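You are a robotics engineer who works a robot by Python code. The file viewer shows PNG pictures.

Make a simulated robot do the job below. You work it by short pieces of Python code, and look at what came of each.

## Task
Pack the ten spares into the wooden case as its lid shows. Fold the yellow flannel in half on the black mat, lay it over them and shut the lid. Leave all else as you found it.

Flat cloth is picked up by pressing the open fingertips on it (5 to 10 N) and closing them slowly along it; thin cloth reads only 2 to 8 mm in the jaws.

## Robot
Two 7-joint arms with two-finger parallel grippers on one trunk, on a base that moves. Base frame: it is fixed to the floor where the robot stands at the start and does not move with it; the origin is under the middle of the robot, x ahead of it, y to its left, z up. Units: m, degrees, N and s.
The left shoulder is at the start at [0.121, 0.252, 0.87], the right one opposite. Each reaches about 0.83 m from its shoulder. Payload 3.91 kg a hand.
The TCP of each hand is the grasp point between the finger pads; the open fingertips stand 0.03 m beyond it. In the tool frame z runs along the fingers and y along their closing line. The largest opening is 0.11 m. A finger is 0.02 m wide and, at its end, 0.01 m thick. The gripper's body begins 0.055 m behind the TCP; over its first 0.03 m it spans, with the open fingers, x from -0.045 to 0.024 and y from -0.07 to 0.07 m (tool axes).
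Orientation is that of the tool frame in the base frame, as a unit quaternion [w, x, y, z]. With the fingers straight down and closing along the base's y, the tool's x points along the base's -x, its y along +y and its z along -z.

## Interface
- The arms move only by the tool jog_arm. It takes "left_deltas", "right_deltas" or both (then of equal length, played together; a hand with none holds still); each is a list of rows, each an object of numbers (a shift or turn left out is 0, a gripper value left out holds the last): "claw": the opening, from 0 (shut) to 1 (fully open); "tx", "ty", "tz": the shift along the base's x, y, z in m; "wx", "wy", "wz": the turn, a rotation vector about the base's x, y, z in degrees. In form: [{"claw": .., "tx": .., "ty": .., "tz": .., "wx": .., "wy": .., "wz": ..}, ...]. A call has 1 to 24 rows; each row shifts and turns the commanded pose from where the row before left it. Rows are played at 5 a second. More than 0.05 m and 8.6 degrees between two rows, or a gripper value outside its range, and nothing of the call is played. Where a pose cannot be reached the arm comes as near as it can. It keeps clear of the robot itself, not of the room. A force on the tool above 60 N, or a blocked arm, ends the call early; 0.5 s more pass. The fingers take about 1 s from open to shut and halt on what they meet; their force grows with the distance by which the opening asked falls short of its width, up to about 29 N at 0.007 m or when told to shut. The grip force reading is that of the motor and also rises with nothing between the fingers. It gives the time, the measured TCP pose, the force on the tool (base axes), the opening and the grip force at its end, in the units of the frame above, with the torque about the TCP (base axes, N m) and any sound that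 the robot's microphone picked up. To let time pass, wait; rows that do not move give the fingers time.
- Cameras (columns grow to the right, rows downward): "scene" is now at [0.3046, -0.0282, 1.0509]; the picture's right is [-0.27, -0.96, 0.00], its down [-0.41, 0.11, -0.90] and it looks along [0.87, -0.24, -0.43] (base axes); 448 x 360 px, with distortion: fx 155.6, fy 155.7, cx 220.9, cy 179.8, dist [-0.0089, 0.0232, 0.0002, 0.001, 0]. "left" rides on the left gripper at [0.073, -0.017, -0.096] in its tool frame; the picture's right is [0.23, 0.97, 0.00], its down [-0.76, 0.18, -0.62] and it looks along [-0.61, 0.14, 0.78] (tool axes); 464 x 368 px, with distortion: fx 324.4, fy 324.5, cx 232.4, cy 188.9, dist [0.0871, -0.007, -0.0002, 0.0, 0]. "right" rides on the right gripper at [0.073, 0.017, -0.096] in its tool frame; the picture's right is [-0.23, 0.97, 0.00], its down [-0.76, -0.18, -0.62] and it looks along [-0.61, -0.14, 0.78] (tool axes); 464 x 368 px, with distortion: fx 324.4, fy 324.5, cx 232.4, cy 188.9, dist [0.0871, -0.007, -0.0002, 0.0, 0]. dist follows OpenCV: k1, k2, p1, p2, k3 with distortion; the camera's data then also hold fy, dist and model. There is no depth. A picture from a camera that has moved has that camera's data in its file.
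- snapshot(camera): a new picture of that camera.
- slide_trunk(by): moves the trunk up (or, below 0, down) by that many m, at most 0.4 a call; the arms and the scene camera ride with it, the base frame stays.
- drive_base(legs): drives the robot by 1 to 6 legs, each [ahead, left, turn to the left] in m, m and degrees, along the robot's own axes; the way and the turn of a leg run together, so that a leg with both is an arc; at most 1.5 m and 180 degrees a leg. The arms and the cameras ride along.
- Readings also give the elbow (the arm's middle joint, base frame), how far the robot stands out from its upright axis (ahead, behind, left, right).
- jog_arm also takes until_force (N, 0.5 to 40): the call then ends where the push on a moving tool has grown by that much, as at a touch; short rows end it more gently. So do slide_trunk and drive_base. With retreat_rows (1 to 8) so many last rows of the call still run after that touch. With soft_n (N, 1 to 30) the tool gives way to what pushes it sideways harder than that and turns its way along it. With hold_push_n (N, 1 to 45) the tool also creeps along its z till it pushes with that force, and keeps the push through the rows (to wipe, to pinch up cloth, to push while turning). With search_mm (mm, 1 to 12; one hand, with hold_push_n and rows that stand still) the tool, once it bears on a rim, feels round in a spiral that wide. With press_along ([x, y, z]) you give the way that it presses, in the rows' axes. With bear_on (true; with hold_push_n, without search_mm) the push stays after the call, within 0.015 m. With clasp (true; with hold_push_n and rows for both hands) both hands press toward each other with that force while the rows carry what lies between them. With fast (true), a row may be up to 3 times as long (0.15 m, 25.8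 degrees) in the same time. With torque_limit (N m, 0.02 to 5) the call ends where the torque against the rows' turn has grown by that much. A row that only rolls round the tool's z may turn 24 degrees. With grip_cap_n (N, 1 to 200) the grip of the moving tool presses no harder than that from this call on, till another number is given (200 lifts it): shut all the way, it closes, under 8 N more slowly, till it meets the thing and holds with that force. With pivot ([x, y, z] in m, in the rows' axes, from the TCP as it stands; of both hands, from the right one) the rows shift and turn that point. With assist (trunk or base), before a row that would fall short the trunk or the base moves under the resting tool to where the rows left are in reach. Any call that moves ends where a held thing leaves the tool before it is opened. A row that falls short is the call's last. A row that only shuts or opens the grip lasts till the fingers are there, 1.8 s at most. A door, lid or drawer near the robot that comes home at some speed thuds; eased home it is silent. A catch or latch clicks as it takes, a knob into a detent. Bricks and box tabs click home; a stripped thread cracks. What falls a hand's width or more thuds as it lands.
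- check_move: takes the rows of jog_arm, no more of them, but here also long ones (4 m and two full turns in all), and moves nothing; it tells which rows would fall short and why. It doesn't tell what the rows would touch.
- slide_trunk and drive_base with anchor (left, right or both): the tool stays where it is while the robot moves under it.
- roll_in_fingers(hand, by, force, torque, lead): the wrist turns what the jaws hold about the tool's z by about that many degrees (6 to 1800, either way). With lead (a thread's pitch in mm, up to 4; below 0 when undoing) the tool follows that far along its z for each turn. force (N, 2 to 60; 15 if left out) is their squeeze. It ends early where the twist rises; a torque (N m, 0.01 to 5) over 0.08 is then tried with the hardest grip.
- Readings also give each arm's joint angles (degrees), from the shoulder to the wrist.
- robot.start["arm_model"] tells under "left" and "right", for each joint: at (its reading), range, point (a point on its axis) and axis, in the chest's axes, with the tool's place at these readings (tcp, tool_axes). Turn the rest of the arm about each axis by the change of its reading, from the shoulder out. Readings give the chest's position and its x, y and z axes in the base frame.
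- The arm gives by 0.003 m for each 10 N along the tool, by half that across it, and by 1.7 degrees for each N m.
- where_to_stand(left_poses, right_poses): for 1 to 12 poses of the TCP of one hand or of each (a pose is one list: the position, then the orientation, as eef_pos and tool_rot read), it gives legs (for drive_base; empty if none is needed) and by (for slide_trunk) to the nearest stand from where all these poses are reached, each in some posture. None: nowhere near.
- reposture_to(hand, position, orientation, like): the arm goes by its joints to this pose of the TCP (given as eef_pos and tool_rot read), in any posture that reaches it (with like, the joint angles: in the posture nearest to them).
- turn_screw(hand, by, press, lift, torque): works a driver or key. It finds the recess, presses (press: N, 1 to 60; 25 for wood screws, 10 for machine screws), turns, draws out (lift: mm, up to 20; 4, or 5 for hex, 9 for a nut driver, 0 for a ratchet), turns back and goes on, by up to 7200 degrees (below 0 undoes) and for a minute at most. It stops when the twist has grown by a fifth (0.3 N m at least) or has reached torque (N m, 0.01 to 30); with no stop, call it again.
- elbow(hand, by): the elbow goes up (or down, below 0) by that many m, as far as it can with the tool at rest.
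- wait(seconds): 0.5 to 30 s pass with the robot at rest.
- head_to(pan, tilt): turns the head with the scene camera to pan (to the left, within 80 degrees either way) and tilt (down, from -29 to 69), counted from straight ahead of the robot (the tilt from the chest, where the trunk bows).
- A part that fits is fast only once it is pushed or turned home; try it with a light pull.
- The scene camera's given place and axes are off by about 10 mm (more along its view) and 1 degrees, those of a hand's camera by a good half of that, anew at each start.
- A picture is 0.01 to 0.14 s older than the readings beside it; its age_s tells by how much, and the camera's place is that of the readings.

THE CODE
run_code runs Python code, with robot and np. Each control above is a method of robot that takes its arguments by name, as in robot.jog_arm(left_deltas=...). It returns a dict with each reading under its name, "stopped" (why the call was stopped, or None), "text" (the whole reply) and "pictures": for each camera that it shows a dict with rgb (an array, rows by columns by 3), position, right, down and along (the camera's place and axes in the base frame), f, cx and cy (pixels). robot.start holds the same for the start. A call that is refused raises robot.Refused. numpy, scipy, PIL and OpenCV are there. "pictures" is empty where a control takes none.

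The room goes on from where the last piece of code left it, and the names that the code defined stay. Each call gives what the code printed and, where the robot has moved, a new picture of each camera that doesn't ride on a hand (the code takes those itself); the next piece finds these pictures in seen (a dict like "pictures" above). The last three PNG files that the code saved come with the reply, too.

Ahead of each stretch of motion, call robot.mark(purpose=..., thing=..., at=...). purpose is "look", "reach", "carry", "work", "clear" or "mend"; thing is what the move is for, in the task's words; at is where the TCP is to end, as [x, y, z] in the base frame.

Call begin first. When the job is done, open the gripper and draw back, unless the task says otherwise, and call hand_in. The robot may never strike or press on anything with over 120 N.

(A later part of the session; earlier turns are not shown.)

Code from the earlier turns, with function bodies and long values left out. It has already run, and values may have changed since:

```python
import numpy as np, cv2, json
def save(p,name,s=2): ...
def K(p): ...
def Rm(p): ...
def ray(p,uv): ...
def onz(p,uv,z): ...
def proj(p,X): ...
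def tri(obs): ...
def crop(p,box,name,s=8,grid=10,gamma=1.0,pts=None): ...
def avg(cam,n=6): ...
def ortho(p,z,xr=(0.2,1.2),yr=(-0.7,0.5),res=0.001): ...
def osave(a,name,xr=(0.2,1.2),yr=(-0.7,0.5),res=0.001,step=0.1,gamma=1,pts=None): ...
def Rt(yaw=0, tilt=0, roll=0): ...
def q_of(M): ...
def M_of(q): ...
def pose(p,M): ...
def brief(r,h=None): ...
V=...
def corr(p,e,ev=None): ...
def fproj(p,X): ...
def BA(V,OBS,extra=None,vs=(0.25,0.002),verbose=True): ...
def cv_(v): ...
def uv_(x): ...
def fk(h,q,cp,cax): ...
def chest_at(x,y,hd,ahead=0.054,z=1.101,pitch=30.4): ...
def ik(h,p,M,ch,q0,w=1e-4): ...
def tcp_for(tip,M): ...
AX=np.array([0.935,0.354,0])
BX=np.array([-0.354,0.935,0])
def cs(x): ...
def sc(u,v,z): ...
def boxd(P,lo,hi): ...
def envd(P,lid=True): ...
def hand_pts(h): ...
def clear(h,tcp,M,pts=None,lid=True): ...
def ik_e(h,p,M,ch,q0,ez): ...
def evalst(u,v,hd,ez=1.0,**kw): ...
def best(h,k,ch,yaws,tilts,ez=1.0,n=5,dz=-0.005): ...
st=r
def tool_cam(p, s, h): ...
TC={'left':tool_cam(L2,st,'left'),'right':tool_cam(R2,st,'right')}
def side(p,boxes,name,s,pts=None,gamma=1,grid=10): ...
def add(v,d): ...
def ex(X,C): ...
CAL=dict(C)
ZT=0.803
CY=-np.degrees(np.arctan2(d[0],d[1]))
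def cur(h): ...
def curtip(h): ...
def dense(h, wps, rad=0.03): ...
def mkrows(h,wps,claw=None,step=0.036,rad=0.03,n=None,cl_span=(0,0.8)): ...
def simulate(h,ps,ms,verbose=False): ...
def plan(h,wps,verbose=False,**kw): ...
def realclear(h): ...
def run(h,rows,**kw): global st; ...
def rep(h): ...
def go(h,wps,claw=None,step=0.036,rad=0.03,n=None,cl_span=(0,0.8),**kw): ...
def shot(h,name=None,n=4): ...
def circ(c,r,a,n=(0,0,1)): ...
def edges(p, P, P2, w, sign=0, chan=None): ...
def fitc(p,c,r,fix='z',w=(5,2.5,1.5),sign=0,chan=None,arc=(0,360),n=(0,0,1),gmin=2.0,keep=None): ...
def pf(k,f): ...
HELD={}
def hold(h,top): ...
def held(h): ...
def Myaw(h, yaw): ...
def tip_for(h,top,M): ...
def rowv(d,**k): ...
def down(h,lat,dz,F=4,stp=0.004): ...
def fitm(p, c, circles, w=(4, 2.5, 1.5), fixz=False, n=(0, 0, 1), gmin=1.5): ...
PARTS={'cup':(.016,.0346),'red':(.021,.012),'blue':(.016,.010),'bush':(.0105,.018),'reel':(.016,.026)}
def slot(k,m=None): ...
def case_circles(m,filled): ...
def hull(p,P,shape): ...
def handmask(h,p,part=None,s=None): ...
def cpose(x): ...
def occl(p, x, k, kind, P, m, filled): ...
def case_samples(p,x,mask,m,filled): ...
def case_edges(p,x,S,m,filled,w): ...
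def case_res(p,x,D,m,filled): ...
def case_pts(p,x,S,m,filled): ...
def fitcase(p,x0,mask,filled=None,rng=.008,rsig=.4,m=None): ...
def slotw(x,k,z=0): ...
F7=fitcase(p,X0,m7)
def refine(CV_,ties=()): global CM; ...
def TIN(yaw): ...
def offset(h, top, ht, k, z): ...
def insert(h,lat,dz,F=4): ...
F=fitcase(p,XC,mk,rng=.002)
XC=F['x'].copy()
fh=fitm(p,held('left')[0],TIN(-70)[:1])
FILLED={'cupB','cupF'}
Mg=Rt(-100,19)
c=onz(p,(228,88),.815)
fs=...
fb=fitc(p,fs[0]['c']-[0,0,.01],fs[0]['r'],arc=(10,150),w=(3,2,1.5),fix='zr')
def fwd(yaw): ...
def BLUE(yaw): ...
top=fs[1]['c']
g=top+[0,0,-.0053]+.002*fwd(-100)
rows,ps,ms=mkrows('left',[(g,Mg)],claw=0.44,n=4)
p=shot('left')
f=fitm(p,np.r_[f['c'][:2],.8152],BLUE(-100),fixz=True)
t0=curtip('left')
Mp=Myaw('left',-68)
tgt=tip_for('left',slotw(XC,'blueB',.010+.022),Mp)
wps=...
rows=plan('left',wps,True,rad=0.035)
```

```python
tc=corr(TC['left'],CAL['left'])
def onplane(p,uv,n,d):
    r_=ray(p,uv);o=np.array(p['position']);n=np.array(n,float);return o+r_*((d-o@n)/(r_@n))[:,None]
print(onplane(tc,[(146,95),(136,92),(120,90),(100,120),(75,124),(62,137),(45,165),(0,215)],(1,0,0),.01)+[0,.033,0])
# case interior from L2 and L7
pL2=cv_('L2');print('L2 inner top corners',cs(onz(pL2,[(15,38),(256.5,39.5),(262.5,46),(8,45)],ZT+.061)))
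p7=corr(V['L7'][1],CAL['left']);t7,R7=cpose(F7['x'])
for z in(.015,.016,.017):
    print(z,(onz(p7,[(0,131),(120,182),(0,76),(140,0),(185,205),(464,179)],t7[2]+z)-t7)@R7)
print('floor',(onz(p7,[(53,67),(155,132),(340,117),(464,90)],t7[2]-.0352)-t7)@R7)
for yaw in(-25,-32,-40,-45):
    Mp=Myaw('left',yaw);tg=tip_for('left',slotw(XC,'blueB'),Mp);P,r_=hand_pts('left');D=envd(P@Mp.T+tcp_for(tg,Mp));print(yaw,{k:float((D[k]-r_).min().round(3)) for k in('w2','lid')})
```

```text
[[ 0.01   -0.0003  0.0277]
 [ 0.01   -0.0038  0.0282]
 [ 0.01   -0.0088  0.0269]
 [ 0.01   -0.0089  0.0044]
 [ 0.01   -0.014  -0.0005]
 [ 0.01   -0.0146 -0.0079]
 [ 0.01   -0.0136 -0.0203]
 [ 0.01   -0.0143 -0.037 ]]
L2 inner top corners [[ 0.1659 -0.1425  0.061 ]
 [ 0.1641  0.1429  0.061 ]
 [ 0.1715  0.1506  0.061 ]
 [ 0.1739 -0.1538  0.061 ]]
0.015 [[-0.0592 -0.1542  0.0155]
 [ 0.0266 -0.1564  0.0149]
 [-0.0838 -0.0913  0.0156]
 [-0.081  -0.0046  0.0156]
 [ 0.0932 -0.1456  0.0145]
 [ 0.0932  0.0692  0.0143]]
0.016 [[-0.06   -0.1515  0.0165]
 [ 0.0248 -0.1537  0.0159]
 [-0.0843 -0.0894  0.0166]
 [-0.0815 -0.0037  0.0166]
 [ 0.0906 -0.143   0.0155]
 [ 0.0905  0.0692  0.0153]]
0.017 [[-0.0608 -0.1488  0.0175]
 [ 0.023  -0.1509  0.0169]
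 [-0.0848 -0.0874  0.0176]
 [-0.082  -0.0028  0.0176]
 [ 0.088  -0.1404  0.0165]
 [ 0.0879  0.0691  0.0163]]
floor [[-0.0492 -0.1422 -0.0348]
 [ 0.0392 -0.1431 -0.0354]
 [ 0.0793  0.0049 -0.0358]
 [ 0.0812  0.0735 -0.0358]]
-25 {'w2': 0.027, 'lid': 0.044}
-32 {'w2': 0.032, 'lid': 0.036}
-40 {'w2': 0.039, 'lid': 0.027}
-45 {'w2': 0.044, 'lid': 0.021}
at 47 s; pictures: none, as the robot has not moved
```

```python
Mp=Myaw('left',-38);tgt=tip_for('left',slotw(XC,'blueB',.010+.024),Mp)
wps=[(t0+[-0.002,0.018,0.035],Myaw('left',-100)),(sc(0.275,0.205,0.065),Myaw('left',-100)),(sc(0.17,0.235,0.095),Myaw('left',-90)),(sc(0.075,0.16,0.105),Myaw('left',-68)),(sc(0.09,-0.06,0.10),Myaw('left',-42)),(tgt,Mp)]
rows=plan('left',wps,rad=0.035)
robot.mark(purpose='carry',thing='blue bearing',at=list(tcp_for(tgt,Mp)))
run('left',rows)
PM={'blue':BLUE,'cup':TIN}
def align(h,k,yaw,name=None,rng=.006,fixr=None,show=True):
    global XC,F,fh,p
    kind=k[:-1];r_,ht=PARTS[kind];p=shot(h,name)
    pred=held(h)[0];fh=fitm(p,pred,PM[kind](yaw),w=(3,2,1.5))
    # keep the depth known from the grasp, take the bearing of the picture
    o=np.array(p['position']);u=(fh['c']-o);u/=np.linalg.norm(u);top=o+u*((pred-o)@u)
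    print('held pred-fit mm',((fh['c']-pred)*1000).round(1),'used',((top-pred)*1000).round(1),'n',fh['n'],round(fh['rms'],2))
    mk=handmask(h,p,(top,r_,ht));F=fitcase(p,XC,mk,rng=rng);XC=F['x'].copy();print('case',cs(XC[:3])[0],np.degrees(XC[3:]).round(2),F['n'],round(F['inl'],2),round(F['rms'],2))
    HELD[h]=(cur(h)[1].T@(top-cur(h)[0]),)+HELD[h][1:]
    d=offset(h,top,ht,k,0);print('to peg tip mm',(d*1000).round(1))
    if show: crop(p,(0,0,464,260),'a.png',3,20,.8,np.r_[F['pts'],fh['pts']])
    return d
d=align('left','blueB',-38,'L9')
```

```text
rows 19 {'hand': ('lid', 0.019, 2), 'upper': ('w1', 0.025, 7), 'fore': ('w1', 0.025, 3), 'fing': ('lid', 0.035, 19)} [ 126.   -2. -100.   71.   80.  -77.   76.] [0.689 0.031 1.123]
every row is in reach
t 51.4 stop None tip [ 0.669  -0.3094  0.877 ] F [-0.1, 0.1, -0.8] open 0.0306 29.6 q [127.1, -1.9, -102.1, 71.1, 82.2, -75.5, 75.5] elb [0.6883, 0.03, 1.1291] chest [0.2842, 0.08, 1.1048]
    {'hand': ('lid', 0.034), 'upper': ('lid', 0.146), 'fore': ('w2', 0.091)} {"left joints allow a turn about the tool's z of": [240.0, -100.0]}
held pred-fit mm [-0.5 -0.1 -0.8] used [-0.6  0.  -0.6] n 131 0.3
case [ 0.0854 -0.0045  0.046 ] [-0.08 -0.    0.79] 119 0.94 0.13
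to peg tip mm [ -1.4  -1.1 -22.9]
at 51 s; pictures: scene, a.png
```

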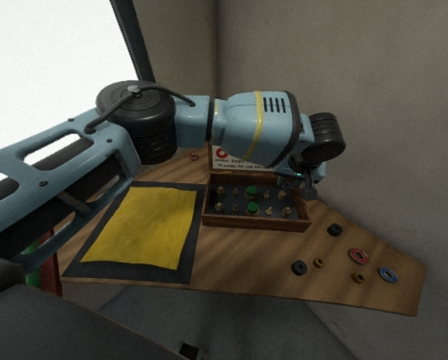

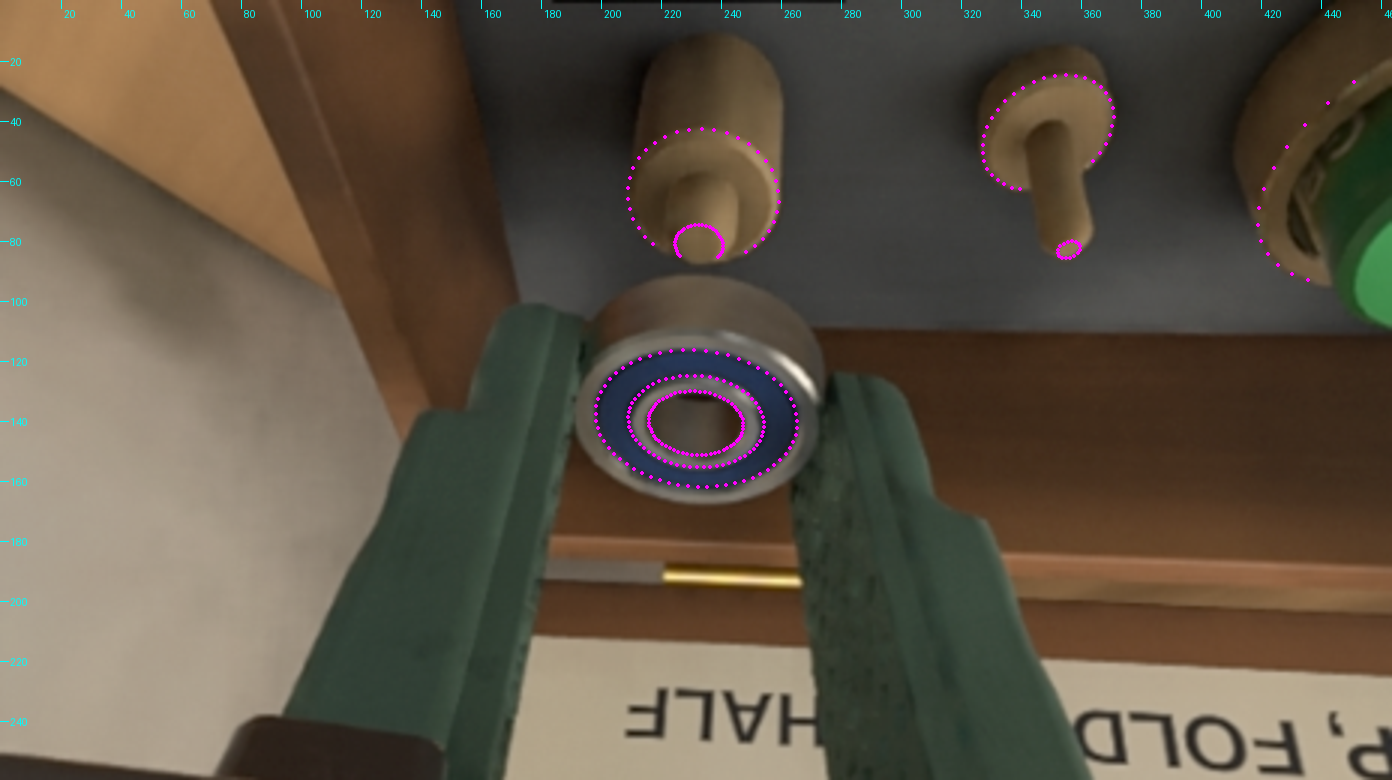

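```python
def setdown(h,d,ht,F=5):
    # d: shift that brings the part's underside to the peg tip
    n=max(2,int(np.ceil((-d[2]-.002)/.005)));dz=(d[2]+.002)/n
    rows=[rowv([d[0]*(i<2)/2,d[1]*(i<2)/2,dz]) for i in range(n)]
    L=ht+.002+.0035;m=int(np.ceil(L/.0035));rows+=[rowv([0,0,-L/m])]*m
    z0=cur(h)[0][2];robot.mark(purpose='carry',thing=THING,at=list(cur(h)[0]+d-[0,0,ht]))
    run(h,rows,until_force=F);print('part top above its seat mm %.1f'%((cur(h)[0][2]-z0-d[2]+ht)*1000))
THING='blue bearing'
setdown('left',d,.010)
p=shot('left');crop(p,(100,0,400,230),'a.png',4,20,.7)
```

```text
t 54.1 stop stopped in row 10 (left hand): the force on the tool changed by as much as was asked; the commanded pose now lies on the row's line, as far along as the tool got tip [ 0.668  -0.3107  0.8441] F [0.1, 0.2, 0.1] open 0.0306 29.1 q [123.7, -2.7, -103.4, 69.9, 79.4, -73.6, 76.8] elb [0.6858, 0.0261, 1.1089] chest [0.2841, 0.0803, 1.1048]
    {'hand': ('lid', 0.03), 'upper': ('lid', 0.138), 'fore': ('lid', 0.09)} {"left joints allow a turn about the tool's z of": [250.0, -100.0], 'stopped in row 10 (left hand)': "the force on the tool changed by as much as was asked; the commanded pose now lies on the row's line, as far along as the tool got"}
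part top above its seat mm 0.0
at 54 s; pictures: scene, a.png
```

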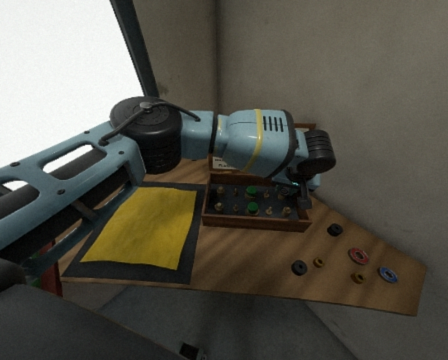

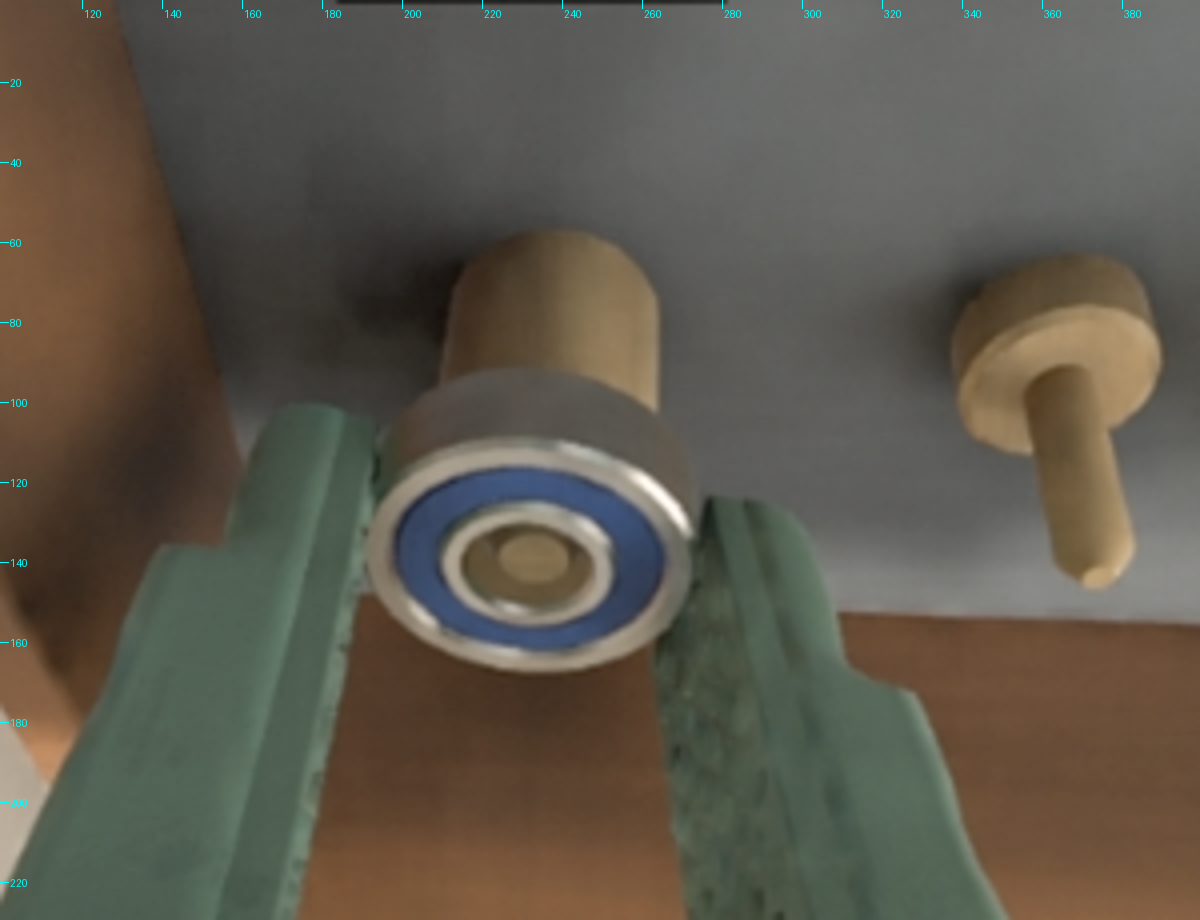

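```python
FILLED|={'blueB'}
top=np.array([0.992,-0.078,0.816]);chs=(st['chest position'],st['chest axes'])
for yaw,tl in((20,8),(20,12),(20,15),(10,12),(10,16),(0,15),(0,22),(-10,25)):
    Mg=Rt(yaw,tl);g=top+[0,0,-.008];q,e,pts=ik('left',tcp_for(g,Mg),Mg,chs,np.array([118, 30, -100, 55, 90, -70, 60.]))
    P,r_=hand_pts('left');D=envd(P@Mg.T+tcp_for(g,Mg));print(yaw,tl,q.round(0),round(e,4),clear('left',tcp_for(g,Mg),Mg,pts),(D['w1']-r_).min().round(3),(D['lid']-r_).min().round(3))
Mg=Rt(15,12);pre=g-0.035*Mg[:,2]+[0,0,0.008]
t0=curtip('left');z=cur('left')[1][:,2]
wps=[(t0-0.05*z+[0,0,0.01],cur('left')[1]),(sc(0.085,0.1,0.105),Rt(-24,17)),(sc(0.13,0.25,0.09),Rt(-10,15)),(sc(0.25,0.275,0.07),Rt(5,13)),(pre,Mg)]
rows=plan('left',wps,True,claw=0.58,rad=0.04,cl_span=(0.2,0.6))
```

```text
20 8 [ 117.   21. -102.   38.   91.  -78.   76.] 0.0 {'hand': ('w1', 0.021), 'upper': ('w1', 0.111), 'fore': ('w1', 0.031)} 0.021 0.034
20 12 [ 118.   23. -104.   44.   87.  -77.   81.] 0.0 {'hand': ('w1', 0.028), 'upper': ('w1', 0.106), 'fore': ('lid', 0.029)} 0.028 0.028
20 15 [ 119.   23. -105.   47.   85.  -76.   85.] 0.0 {'hand': ('lid', 0.025), 'upper': ('w1', 0.103), 'fore': ('lid', 0.023)} 0.033 0.025
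10 12 [ 119.   25. -103.   47.   87.  -75.   73.] 0.0 {'hand': ('w1', 0.016), 'upper': ('w1', 0.097), 'fore': ('lid', 0.036)} 0.016 0.016
10 16 [ 119.   26. -105.   52.   83.  -73.   78.] 0.0 {'hand': ('lid', 0.01), 'upper': ('w1', 0.093), 'fore': ('lid', 0.027)} 0.023 0.01
0 15 [ 119.   28. -104.   54.   84.  -71.   68.] 0.0 {'hand': ('lid', 0.008), 'upper': ('w1', 0.086), 'fore': ('lid', 0.034)} 0.01 0.008
0 22 [ 120.   30. -106.   63.   75.  -69.   77.] 0.0 {'hand': ('lid', -0.003), 'upper': ('w1', 0.078), 'fore': ('lid', 0.012)} 0.021 -0.003
-10 25 [ 120.   34. -106.   69.   71.  -65.   71.] 0.0 {'hand': ('lid', 0.007), 'upper': ('w1', 0.067), 'fore': ('lid', 0.015)} 0.015 0.007
0 [ 0.66  -0.305  0.872] [ 124.   -3. -103.   70.   79.  -74.   77.] 0.0 [0.69 0.03 1.11] {'hand': ('lid', 0.03), 'upper': ('lid', 0.138), 'fore': ('w2', 0.09), 'fing': ('lid', 0.037)}
1 [ 0.656 -0.301  0.892] [ 126.   -2. -102.   72.   81.  -75.   77.] 0.0 [0.69 0.03 1.12] {'hand': ('lid', 0.038), 'upper': ('lid', 0.143), 'fore': ('w2', 0.095), 'fing': ('lid', 0.039)}
2 [ 0.651 -0.291  0.92 ] [ 129.   -0. -101.   76.   82.  -78.   79.] 0.0 [0.69 0.04 1.14] {'hand': ('w2', 0.051), 'upper': ('lid', 0.151), 'fore': ('w2', 0.106), 'fing': ('lid', 0.051)}
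3 [ 0.657 -0.266  0.93 ] [ 130.    4. -100.   82.   83.  -79.   82.] 0.0 [0.71 0.06 1.15] {'hand': ('lid', 0.059), 'upper': ('lid', 0.159), 'fore': ('ltab', 0.121), 'fing': ('lid', 0.059)}
4 [ 0.668 -0.233  0.932] [ 131.   10. -101.   90.   83.  -80.   87.] 0.0 [0.73 0.09 1.15] {'hand': ('lid', 0.065), 'upper': ('w1', 0.164), 'fore': ('ltab', 0.122), 'fing': ('lid', 0.064)}
5 [ 0.679 -0.2    0.933] [ 132.   15. -101.   97.   82.  -81.   90.] 0.0 [0.74 0.11 1.16] {'hand': ('lid', 0.071), 'upper': ('w1', 0.139), 'fore': ('ltab', 0.125), 'fing': ('lid', 0.069)}
6 [ 0.69  -0.166  0.934] [ 133.   21. -102.  103.   82.  -81.   93.] 0.0 [0.76 0.14 1.16] {'hand': ('lid', 0.077), 'upper': ('w1', 0.116), 'fore': ('w1', 0.116), 'fing': ('lid', 0.074)}
7 [ 0.702 -0.133  0.936] [ 134.   26. -102.  108.   82.  -82.   95.] 0.0 [0.77 0.17 1.16] {'hand': ('lid', 0.083), 'upper': ('w1', 0.095), 'fore': ('w1', 0.095), 'fing': ('lid', 0.079)}
8 [ 0.716 -0.101  0.936] [ 134.   32. -103.  112.   82.  -82.   96.] 0.0 [0.78 0.21 1.16] {'hand': ('lid', 0.084), 'upper': ('w1', 0.077), 'fore': ('w1', 0.077), 'fing': ('lid', 0.079)}
9 [ 0.737 -0.074  0.933] [ 135.   37. -103.  114.   82.  -82.   95.] 0.0 [0.78 0.24 1.16] {'hand': ('lid', 0.071), 'upper': ('w1', 0.062), 'fore': ('w1', 0.062), 'fing': ('lid', 0.07)}
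10 [ 0.761 -0.048  0.93 ] [ 135.   42. -104.  115.   82.  -82.   94.] 0.0 [0.78 0.27 1.15] {'hand': ('lid', 0.056), 'upper': ('w1', 0.049), 'fore': ('w1', 0.049), 'fing': ('lid', 0.058)}
11 [ 0.784 -0.022  0.926] [ 135.   47. -105.  115.   81.  -82.   93.] 0.0 [0.78 0.29 1.15] {'hand': ('lid', 0.042), 'upper': ('w1', 0.039), 'fore': ('w1', 0.039), 'fing': ('lid', 0.053)}
12 [0.809 0.001 0.923] [ 135.   51. -106.  114.   81.  -82.   91.] 0.0 [0.78 0.32 1.14] {'hand': ('lid', 0.034), 'upper': ('w1', 0.033), 'fore': ('w1', 0.033), 'fing': ('lid', 0.068)}
13 [0.838 0.007 0.918] [ 134.   52. -106.  109.   82.  -82.   89.] 0.0 [0.78 0.32 1.14] {'hand': ('lid', 0.042), 'upper': ('w1', 0.032), 'fore': ('w1', 0.032), 'fing': ('lid', 0.076)}
14 [ 0.873 -0.001  0.912] [ 132.   49. -106.  100.   82.  -81.   87.] 0.0 [0.78 0.3  1.14] {'hand': ('lid', 0.035), 'upper': ('w1', 0.035), 'fore': ('w1', 0.035), 'fing': ('lid', 0.076)}
15 [ 0.907 -0.009  0.907] [ 131.   46. -106.   90.   84.  -80.   85.] 0.0 [0.79 0.29 1.13] {'hand': ('lid', 0.03), 'upper': ('w1', 0.039), 'fore': ('w1', 0.039), 'fing': ('lid', 0.084)}
16 [ 0.937 -0.024  0.9  ] [ 129.   42. -106.   80.   85.  -80.   83.] 0.0 [0.79 0.26 1.13] {'hand': ('lid', 0.02), 'upper': ('w1', 0.048), 'fore': ('w1', 0.048), 'fing': ('w1', 0.064)}
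17 [ 0.958 -0.05   0.89 ] [ 126.   35. -105.   67.   87.  -79.   82.] 0.0 [0.78 0.22 1.12] {'hand': ('lid', -0.005), 'upper': ('w1', 0.065), 'fore': ('lid', 0.037), 'fing': ('w1', 0.055)}
18 [ 0.972 -0.072  0.883] [ 124.   29. -105.   56.   88.  -79.   80.] 0.0 [0.78 0.18 1.11] {'hand': ('lid', -0.001), 'upper': ('w1', 0.084), 'fore': ('lid', 0.035), 'fing': ('w1', 0.051)}
19 [ 0.979 -0.081  0.88 ] [ 123.   25. -104.   50.   89.  -79.   79.] 0.0 [0.77 0.16 1.1 ] {'hand': ('lid', 0.009), 'upper': ('w1', 0.095), 'fore': ('lid', 0.036), 'fing': ('w1', 0.05)}
rows 19 {'hand': ('lid', -0.005, 17), 'upper': ('w1', 0.032, 13), 'fore': ('w1', 0.032, 13), 'fing': ('lid', 0.037, 0)} [ 123.   25. -104.   50.   89.  -79.   79.] [0.772 0.164 1.104]
every row is in reach
at 54 s; pictures: scene
```

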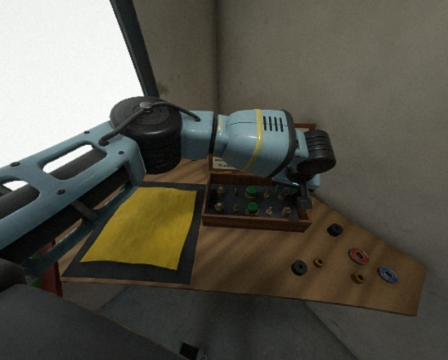

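```python
def ab(a,b,z): return a*AX+b*BX+np.array([0,0,z])
print(top@AX,top@BX)
Mg=Rt(21,11);pre=g+[0,0,0.042]-0.003*AX
wps=[(t0-0.05*z+[0,0,0.01],cur('left')[1]),(sc(0.08,0.1,0.105),Rt(-20,17)),(sc(0.125,0.275,0.085),Rt(5,13)),(ab(0.888,-0.29,0.868),Rt(21,11)),(pre,Mg)]
rows,ps,ms=mkrows('left',wps,claw=0.58,rad=0.035,cl_span=(0.2,0.6))
for pp,MM in zip(ps[10:],ms[10:]):
    P,r_=hand_pts('left');D=envd(P@MM.T+pp);print(pp.round(3),{k:float((D[k]-r_).min().round(3)) for k in('w1','lid')})
rows=plan('left',wps,claw=0.58,rad=0.035,cl_span=(0.2,0.6))
```

```text
0.899908 -0.424098
[ 0.75  -0.049  0.929] {'w1': 0.21, 'lid': 0.057}
[ 0.773 -0.022  0.926] {'w1': 0.183, 'lid': 0.041}
[0.795 0.004 0.922] {'w1': 0.156, 'lid': 0.04}
[0.818 0.028 0.918] {'w1': 0.13, 'lid': 0.063}
[0.849 0.037 0.912] {'w1': 0.102, 'lid': 0.066}
[0.884 0.039 0.906] {'w1': 0.074, 'lid': 0.066}
[0.917 0.037 0.899] {'w1': 0.049, 'lid': 0.06}
[0.938 0.017 0.894] {'w1': 0.038, 'lid': 0.038}
[ 0.953 -0.014  0.889] {'w1': 0.035, 'lid': 0.015}
[ 0.968 -0.046  0.885] {'w1': 0.033, 'lid': 0.003}
[ 0.979 -0.07   0.881] {'w1': 0.031, 'lid': 0.014}
[ 0.984 -0.081  0.879] {'w1': 0.03, 'lid': 0.023}
rows 21 {'hand': ('lid', 0.003, 19), 'upper': ('w1', 0.028, 14), 'fore': ('w1', 0.028, 14), 'fing': ('lid', 0.037, 0)} [ 123.   23. -104.   45.   90.  -81.   82.] [0.768 0.153 1.101]
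every row is in reach
at 54 s; pictures: scene
```

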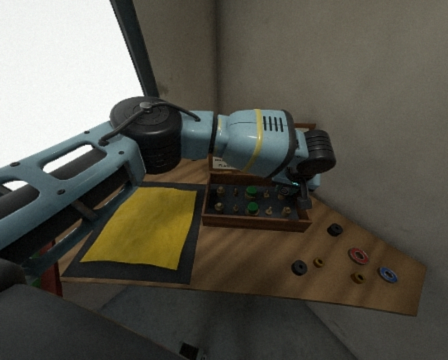

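```python
Mg=Rt(21,10);pre=ab(0.903,-0.424,0.846)
wps=[(t0-0.05*z+[0,0,0.01],cur('left')[1]),(sc(0.08,0.1,0.105),Rt(-20,17)),(sc(0.135,0.275,0.08),Rt(8,12)),(ab(0.908,-0.27,0.856),Rt(21,9)),(ab(0.909,-0.385,0.85),Rt(21,9)),(pre,Mg)]
rows,ps,ms=mkrows('left',wps,claw=0.58,rad=0.03,cl_span=(0.2,0.6))
for pp,MM in zip(ps[12:],ms[12:]):
    P,r_=hand_pts('left');D=envd(P@MM.T+pp);print(pp.round(3),{k:float((D[k]-r_).min().round(3)) for k in('w1','lid')})
rows=plan('left',wps,claw=0.58,rad=0.03,cl_span=(0.2,0.6))
```

```text
[ 0.8   -0.002  0.919] {'w1': 0.155, 'lid': 0.034}
[0.824 0.023 0.914] {'w1': 0.128, 'lid': 0.057}
[0.852 0.038 0.907] {'w1': 0.099, 'lid': 0.066}
[0.885 0.049 0.899] {'w1': 0.068, 'lid': 0.077}
[0.918 0.06  0.891] {'w1': 0.038, 'lid': 0.084}
[0.943 0.054 0.885] {'w1': 0.018, 'lid': 0.078}
[0.957 0.024 0.883] {'w1': 0.016, 'lid': 0.054}
[ 0.97  -0.009  0.881] {'w1': 0.015, 'lid': 0.031}
[ 0.981 -0.042  0.879] {'w1': 0.016, 'lid': 0.021}
[ 0.987 -0.067  0.877] {'w1': 0.02, 'lid': 0.024}
[ 0.99  -0.079  0.876] {'w1': 0.023, 'lid': 0.029}
rows 22 {'hand': ('w1', 0.015, 19), 'upper': ('w1', 0.027, 15), 'fore': ('w1', 0.026, 18), 'fing': ('lid', 0.037, 0)} [ 122.   23. -104.   42.   91.  -80.   79.] [0.766 0.148 1.098]
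every row is in reach
at 54 s; pictures: scene
```

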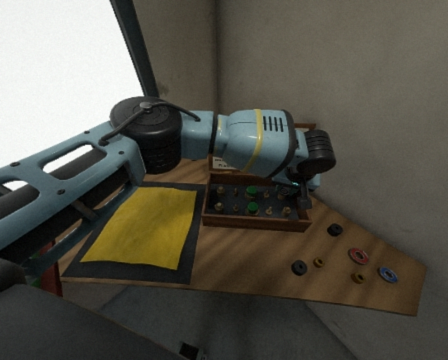

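```python
wps[3]=(ab(0.900,-0.27,0.856),Rt(21,9));wps[4]=(ab(0.907,-0.385,0.85),Rt(21,9))
robot.mark(purpose='clear',thing='blue bearing',at=list(t0-0.08*z))
run('left',[{'claw':0.36}])
rows,ps,ms=mkrows('left',wps,claw=0.58,rad=0.03,cl_span=(0.2,0.6))
robot.mark(purpose='reach',thing='red bearing by the wall',at=list(tcp_for(g,Mg)))
run('left',rows)
p=shot('left','L10');crop(p,(0,0,464,368),'a.png',3,20,.8,fproj(p,np.array([top])))
```

```text
t 54.7 stop None tip [ 0.668  -0.3107  0.8441] F [0.0, 0.3, -0.1] open 0.0396 0.0 q [123.7, -2.7, -103.4, 69.9, 79.4, -73.6, 76.8] elb [0.6858, 0.0261, 1.1089] chest [0.2842, 0.0803, 1.1049]
    {'hand': ('lid', 0.03), 'upper': ('lid', 0.138), 'fore': ('lid', 0.09)} {'left_mean force': [0.12, 0.33, 0.01], 'right_mean force': [-0.34, -0.21, -0.11], "left joints allow a turn about the tool's z of": [250.0, -100.0]}
t 59.6 stop None tip [ 0.9948 -0.0764  0.8458] F [0.0, 0.2, -0.3] open 0.0644 0.0 q [121.2, 22.7, -102.9, 41.7, 90.3, -80.5, 78.9] elb [0.7671, 0.149, 1.097] chest [0.2841, 0.0803, 1.1066]
    {'hand': ('w1', 0.022), 'upper': ('w1', 0.105), 'fore': ('w1', 0.035)} {"left joints allow a turn about the tool's z of": [250.0, -90.0]}
at 60 s; pictures: scene, a.png
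```

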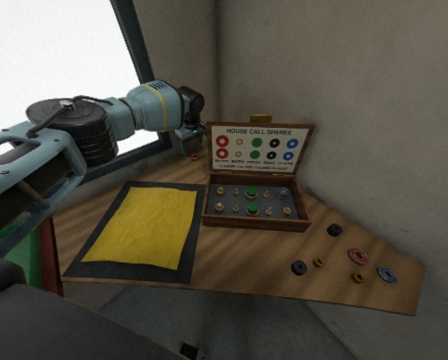

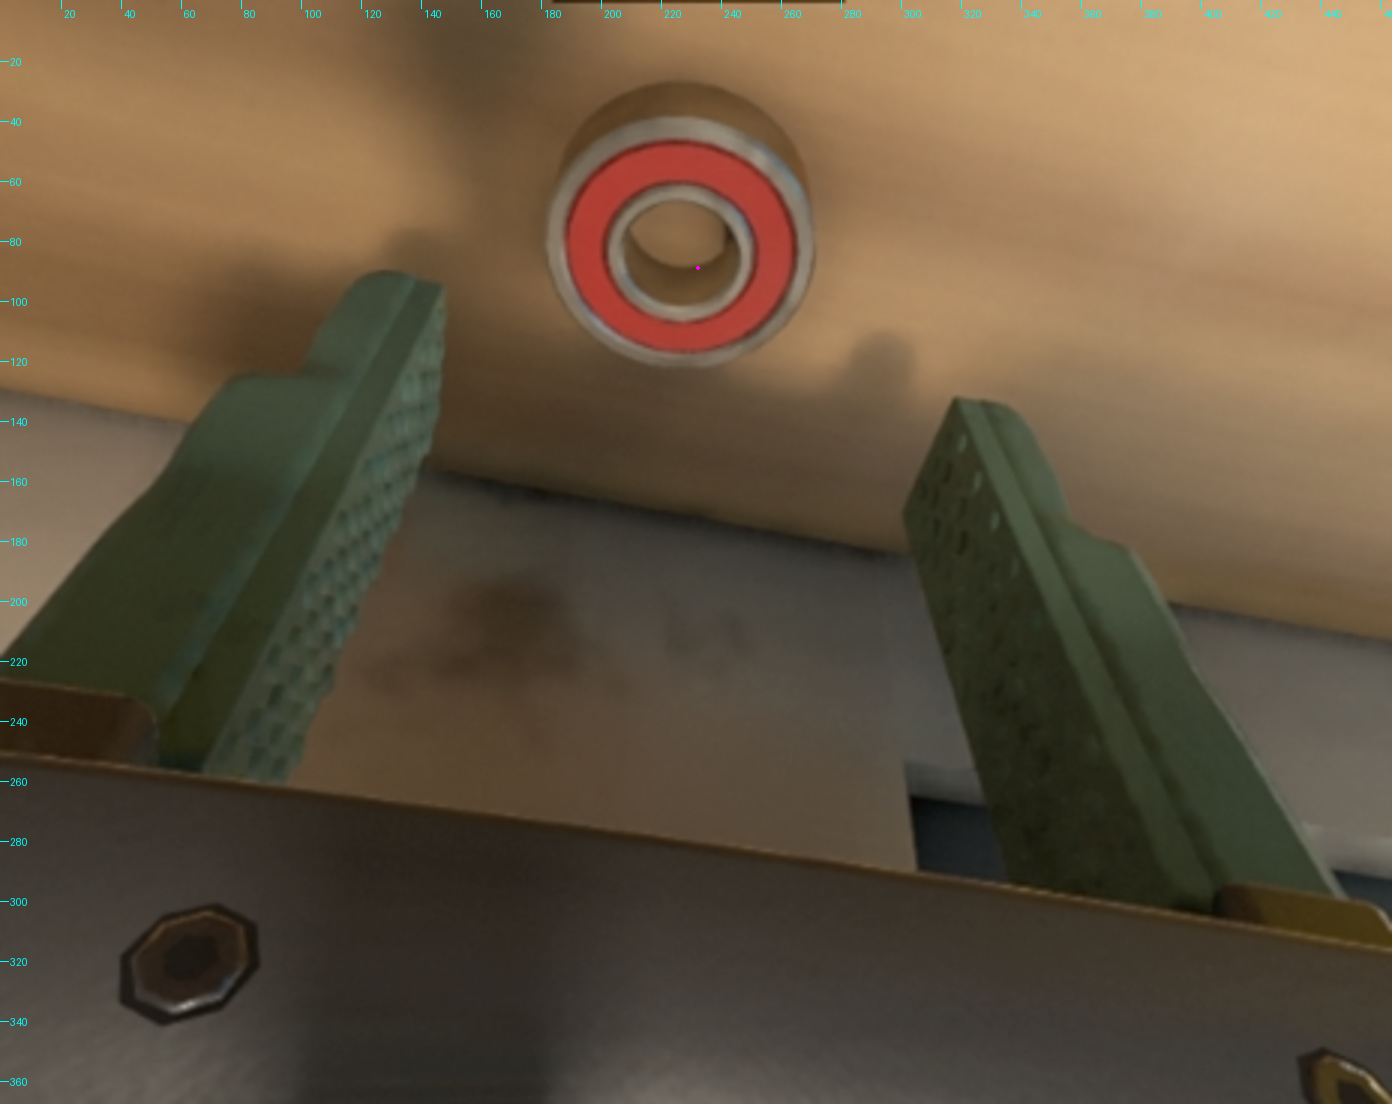

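```python
c=onz(p,(226.3,83.5),.816)
RC=(1,-.5,-.5)
fs=[fitc(p,c,r_,w=(2.5,1.5,1.2),**kw) for r_,kw in((.020,{}),(.0168,dict(chan=RC,sign=-1)),(.0116,dict(chan=RC,sign=1)),(.0086,{}))]
for f in fs: pf('ring',f)
fb=fitc(p,fs[0]['c']-[0,0,.012],fs[0]['r'],arc=(140,260),w=(3,2,1.5),fix='zr');pf('bottom',fb)
crop(p,(170,15,285,130),'a.png',8,10,.7,np.concatenate([a['pts'] for a in fs+[fb]]));print(p['position'],onz(p,[(40,137),(220,170),(440,208)],.804)@AX)
```

```text
ring [ 0.9919 -0.081   0.816 ] d=0.0397 n 61 res 0.24 [226.8  85. ]
ring [ 0.992  -0.0812  0.816 ] d=0.0333 n 72 res 0.01 [226.4  84.9]
ring [ 0.992  -0.0812  0.816 ] d=0.0225 n 71 res 0.03 [226.2  84.9]
ring [ 0.9919 -0.0813  0.816 ] d=0.0172 n 56 res 0.16 [226.3  84.6]
bottom [ 0.9924 -0.081   0.804 ] d=0.0397 n 72 res 0.10 [227.2  71.9]
[ 0.9247 -0.1195  0.9471] [0.9647 0.9631 0.9597]
at 60 s; pictures: a.png
```

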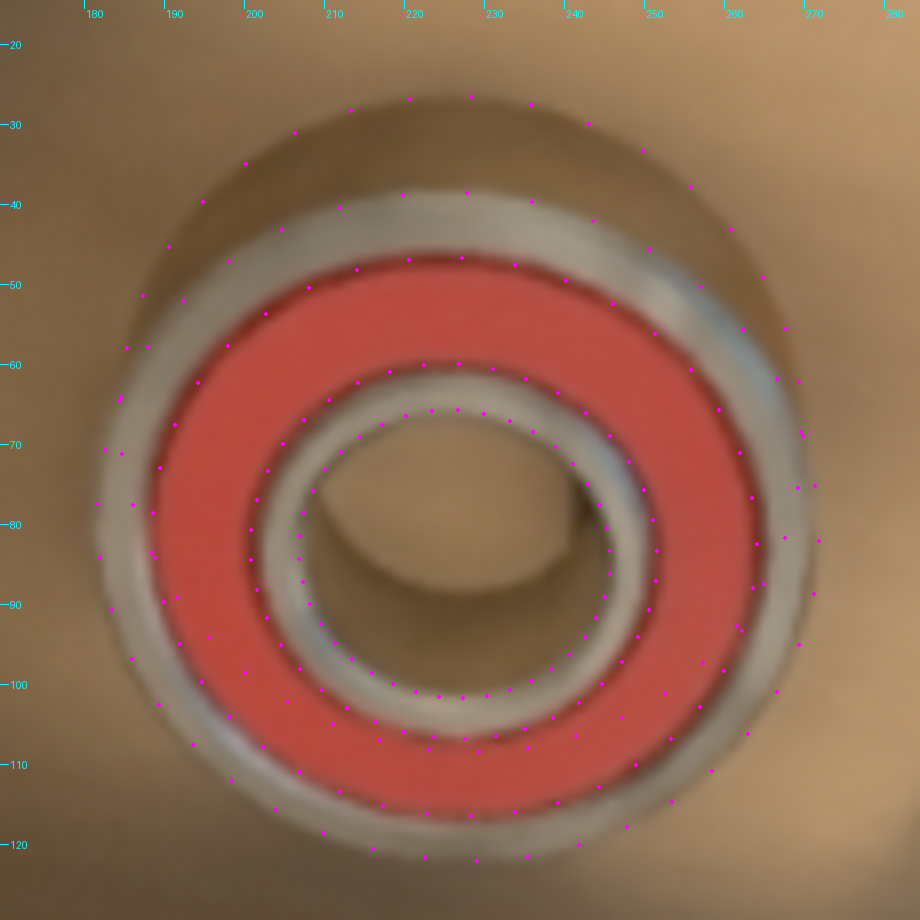

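```python
def RED(yaw): return [((0,0,0),.0167,(0,360),-1,RC),((0,0,0),.01128,(0,360),1,RC)]
PM['red']=RED;PARTS['red']=(.020,.012);PARTS['cup']=(.016,.0352)
f=fitm(p,fs[1]['c'],RED(21));pf('red',f)
top=f['c'];g=top+[0,0,-.0078]+.001*fwd(21)
rows,ps,ms=mkrows('left',[(g,Mg)],claw=0.52,n=4)
robot.mark(purpose='reach',thing='red bearing by the wall',at=list(ps[-1]))
run('left',rows+[{'claw':0.0}])
p=shot('left');f=fitm(p,top,RED(21));pf('held',f)
crop(p,(130,40,340,220),'a.png',5,20,.7,f['pts'])
```

```text
red [ 0.9922 -0.0811  0.8155] d=0.0334 n 119 res 0.10 [226.3  84.9]
t 61.5 stop None tip [ 0.9931 -0.0817  0.8079] F [-0.1, 0.2, -0.2] open 0.0382 29.1 q [117.2, 20.4, -102.4, 38.1, 88.7, -77.7, 78.4] elb [0.761, 0.137, 1.075] chest [0.284, 0.0801, 1.1066]
    {'hand': ('w1', 0.026), 'upper': ('w1', 0.115), 'fore': ('lid', 0.029)} {"left joints allow a turn about the tool's z of": [250.0, -90.0]}
held [ 0.992  -0.0816  0.8157] d=0.0334 n 81 res 0.29 [230.6 148.2]
at 62 s; pictures: scene, a.png
```

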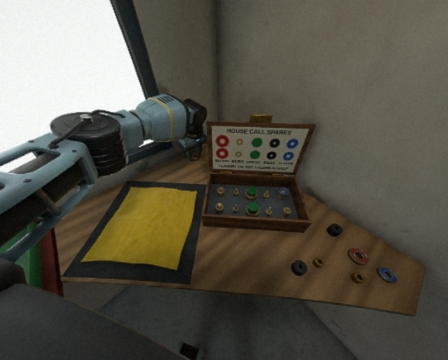

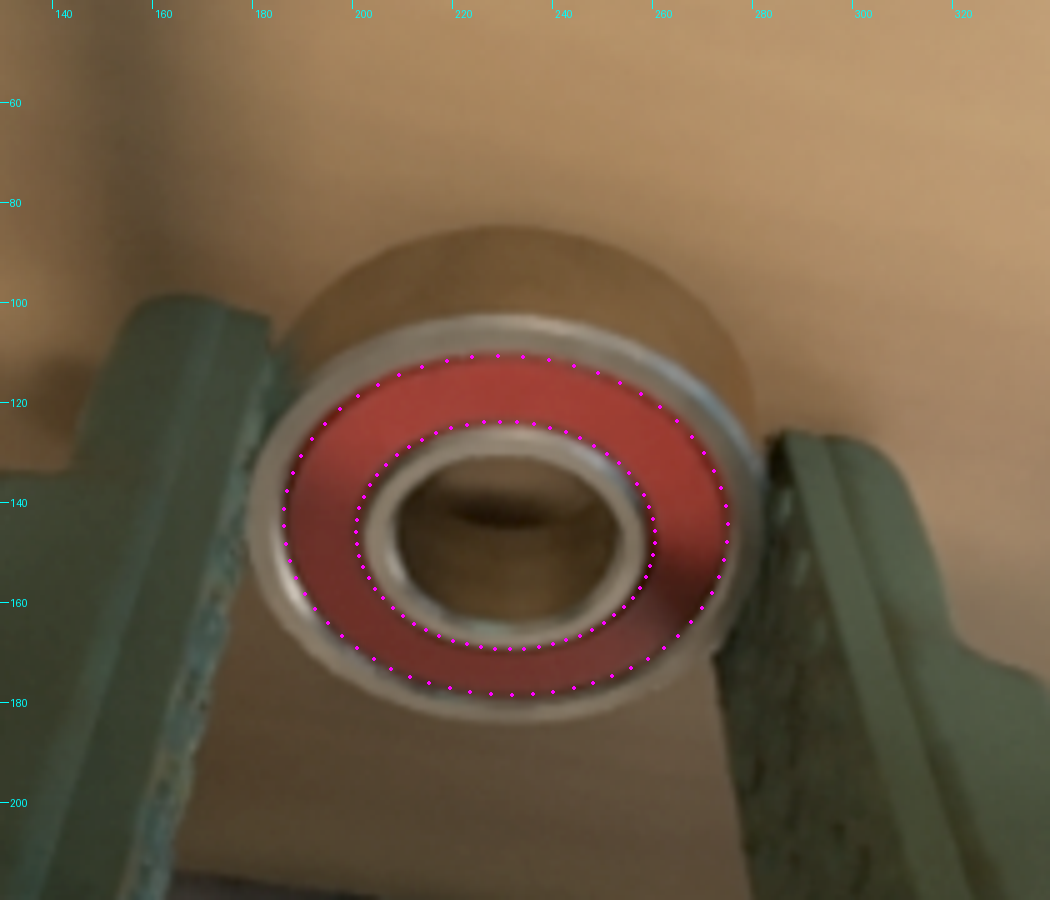

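```python
hold('left',f['c']);t0=curtip('left');THING='red bearing'
Mp=Myaw('left',CY);XC[:3]=sc(.0862,-.0025,.0456);tgt=tip_for('left',slotw(XC,'redB',.012+.026),Mp)
wps=[(ab(0.904,-0.412,0.835),Myaw('left',21)),(ab(0.906,-0.35,0.848),Myaw('left',21)),(ab(0.898,-0.27,0.856),Myaw('left',21)),(sc(0.135,0.275,0.08),Myaw('left',8)),(sc(0.085,0.16,0.10),Myaw('left',-18)),(tgt+[-.008,.008,.012],Mp),(tgt,Mp)]
rows=plan('left',wps,rad=0.025)
```

```text
rows 16 {'hand': ('lid', 0.017, 2), 'upper': ('w1', 0.027, 6), 'fore': ('w1', 0.027, 6), 'fing': ('w1', 0.04, 3)} [ 128.   31. -101.  101.   85.  -81.   85.] [0.778 0.196 1.133]
every row is in reach
at 62 s; pictures: scene
```

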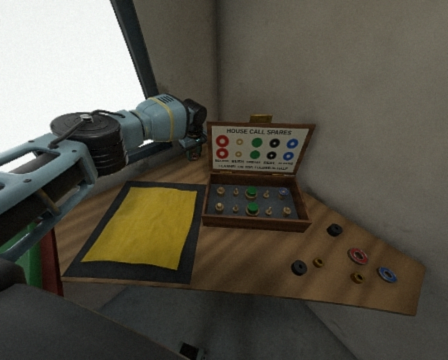

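```python
robot.mark(purpose='carry',thing=THING,at=list(tcp_for(tgt,Mp)))
run('left',rows)
d=align('left','redB',CY,'L11')
```

```text
t 65.2 stop None tip [ 0.7503 -0.1187  0.8784] F [-0.1, 0.3, -0.9] open 0.0382 29.3 q [130.4, 30.7, -103.2, 101.2, 87.1, -79.7, 85.1] elb [0.777, 0.195, 1.1411] chest [0.2842, 0.0801, 1.1045]
    {'hand': ('lid', 0.039), 'upper': ('w1', 0.079), 'fore': ('lid', 0.075)} {"left joints allow a turn about the tool's z of": [250.0, -90.0]}
held pred-fit mm [ 0.9 -0.6 -1. ] used [-0.  -0.4  0.1] n 75 0.47
case [ 0.0874 -0.0018  0.0455] [ 0.06 -0.02  0.58] 78 0.96 0.11
to peg tip mm [  1.6  -0.4 -25.7]
at 65 s; pictures: scene, a.png
```

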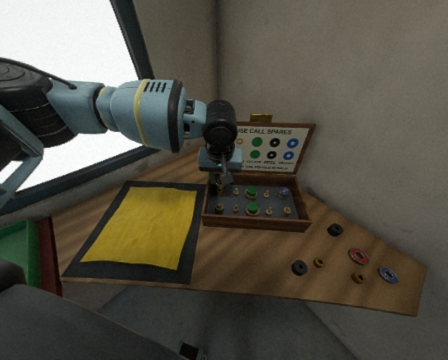

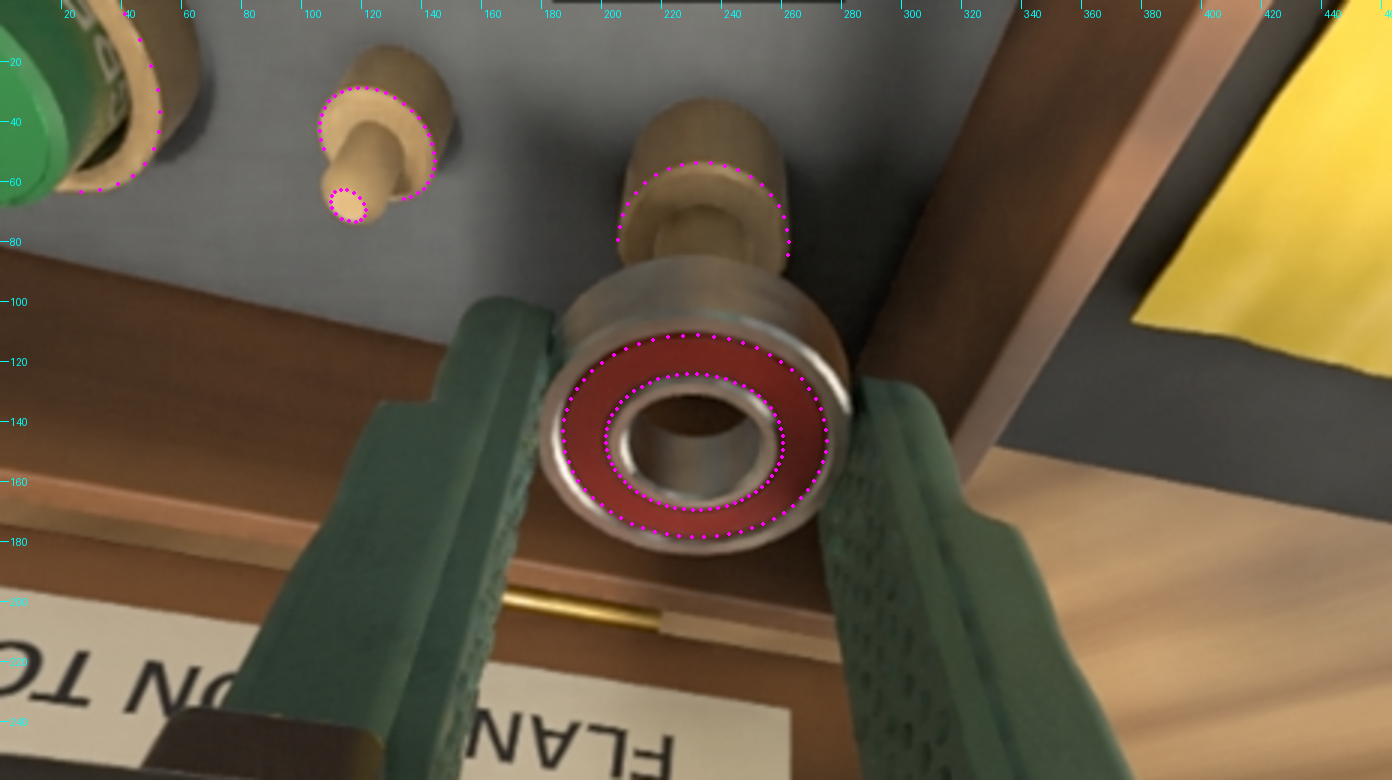

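```python
setdown('left',d,.012)
p=shot('left');crop(p,(100,0,400,230),'a.png',4,20,.7)
```

```text
t 68.0 stop stopped in row 10 (left hand): the force on the tool changed by as much as was asked; the commanded pose now lies on the row's line, as far along as the tool got tip [ 0.7518 -0.1194  0.8402] F [0.1, 0.1, 0.2] open 0.0382 29.0 q [126.3, 30.3, -104.5, 100.6, 82.9, -77.0, 86.0] elb [0.779, 0.192, 1.12] chest [0.2842, 0.0802, 1.1045]
    {'hand': ('lid', 0.032), 'upper': ('w1', 0.079), 'fore': ('lid', 0.064)} {"left joints allow a turn about the tool's z of": [250.0, -90.0], 'stopped in row 10 (left hand)': "the force on the tool changed by as much as was asked; the commanded pose now lies on the row's line, as far along as the tool got"}
part top above its seat mm -0.5
at 68 s; pictures: scene, a.png
```

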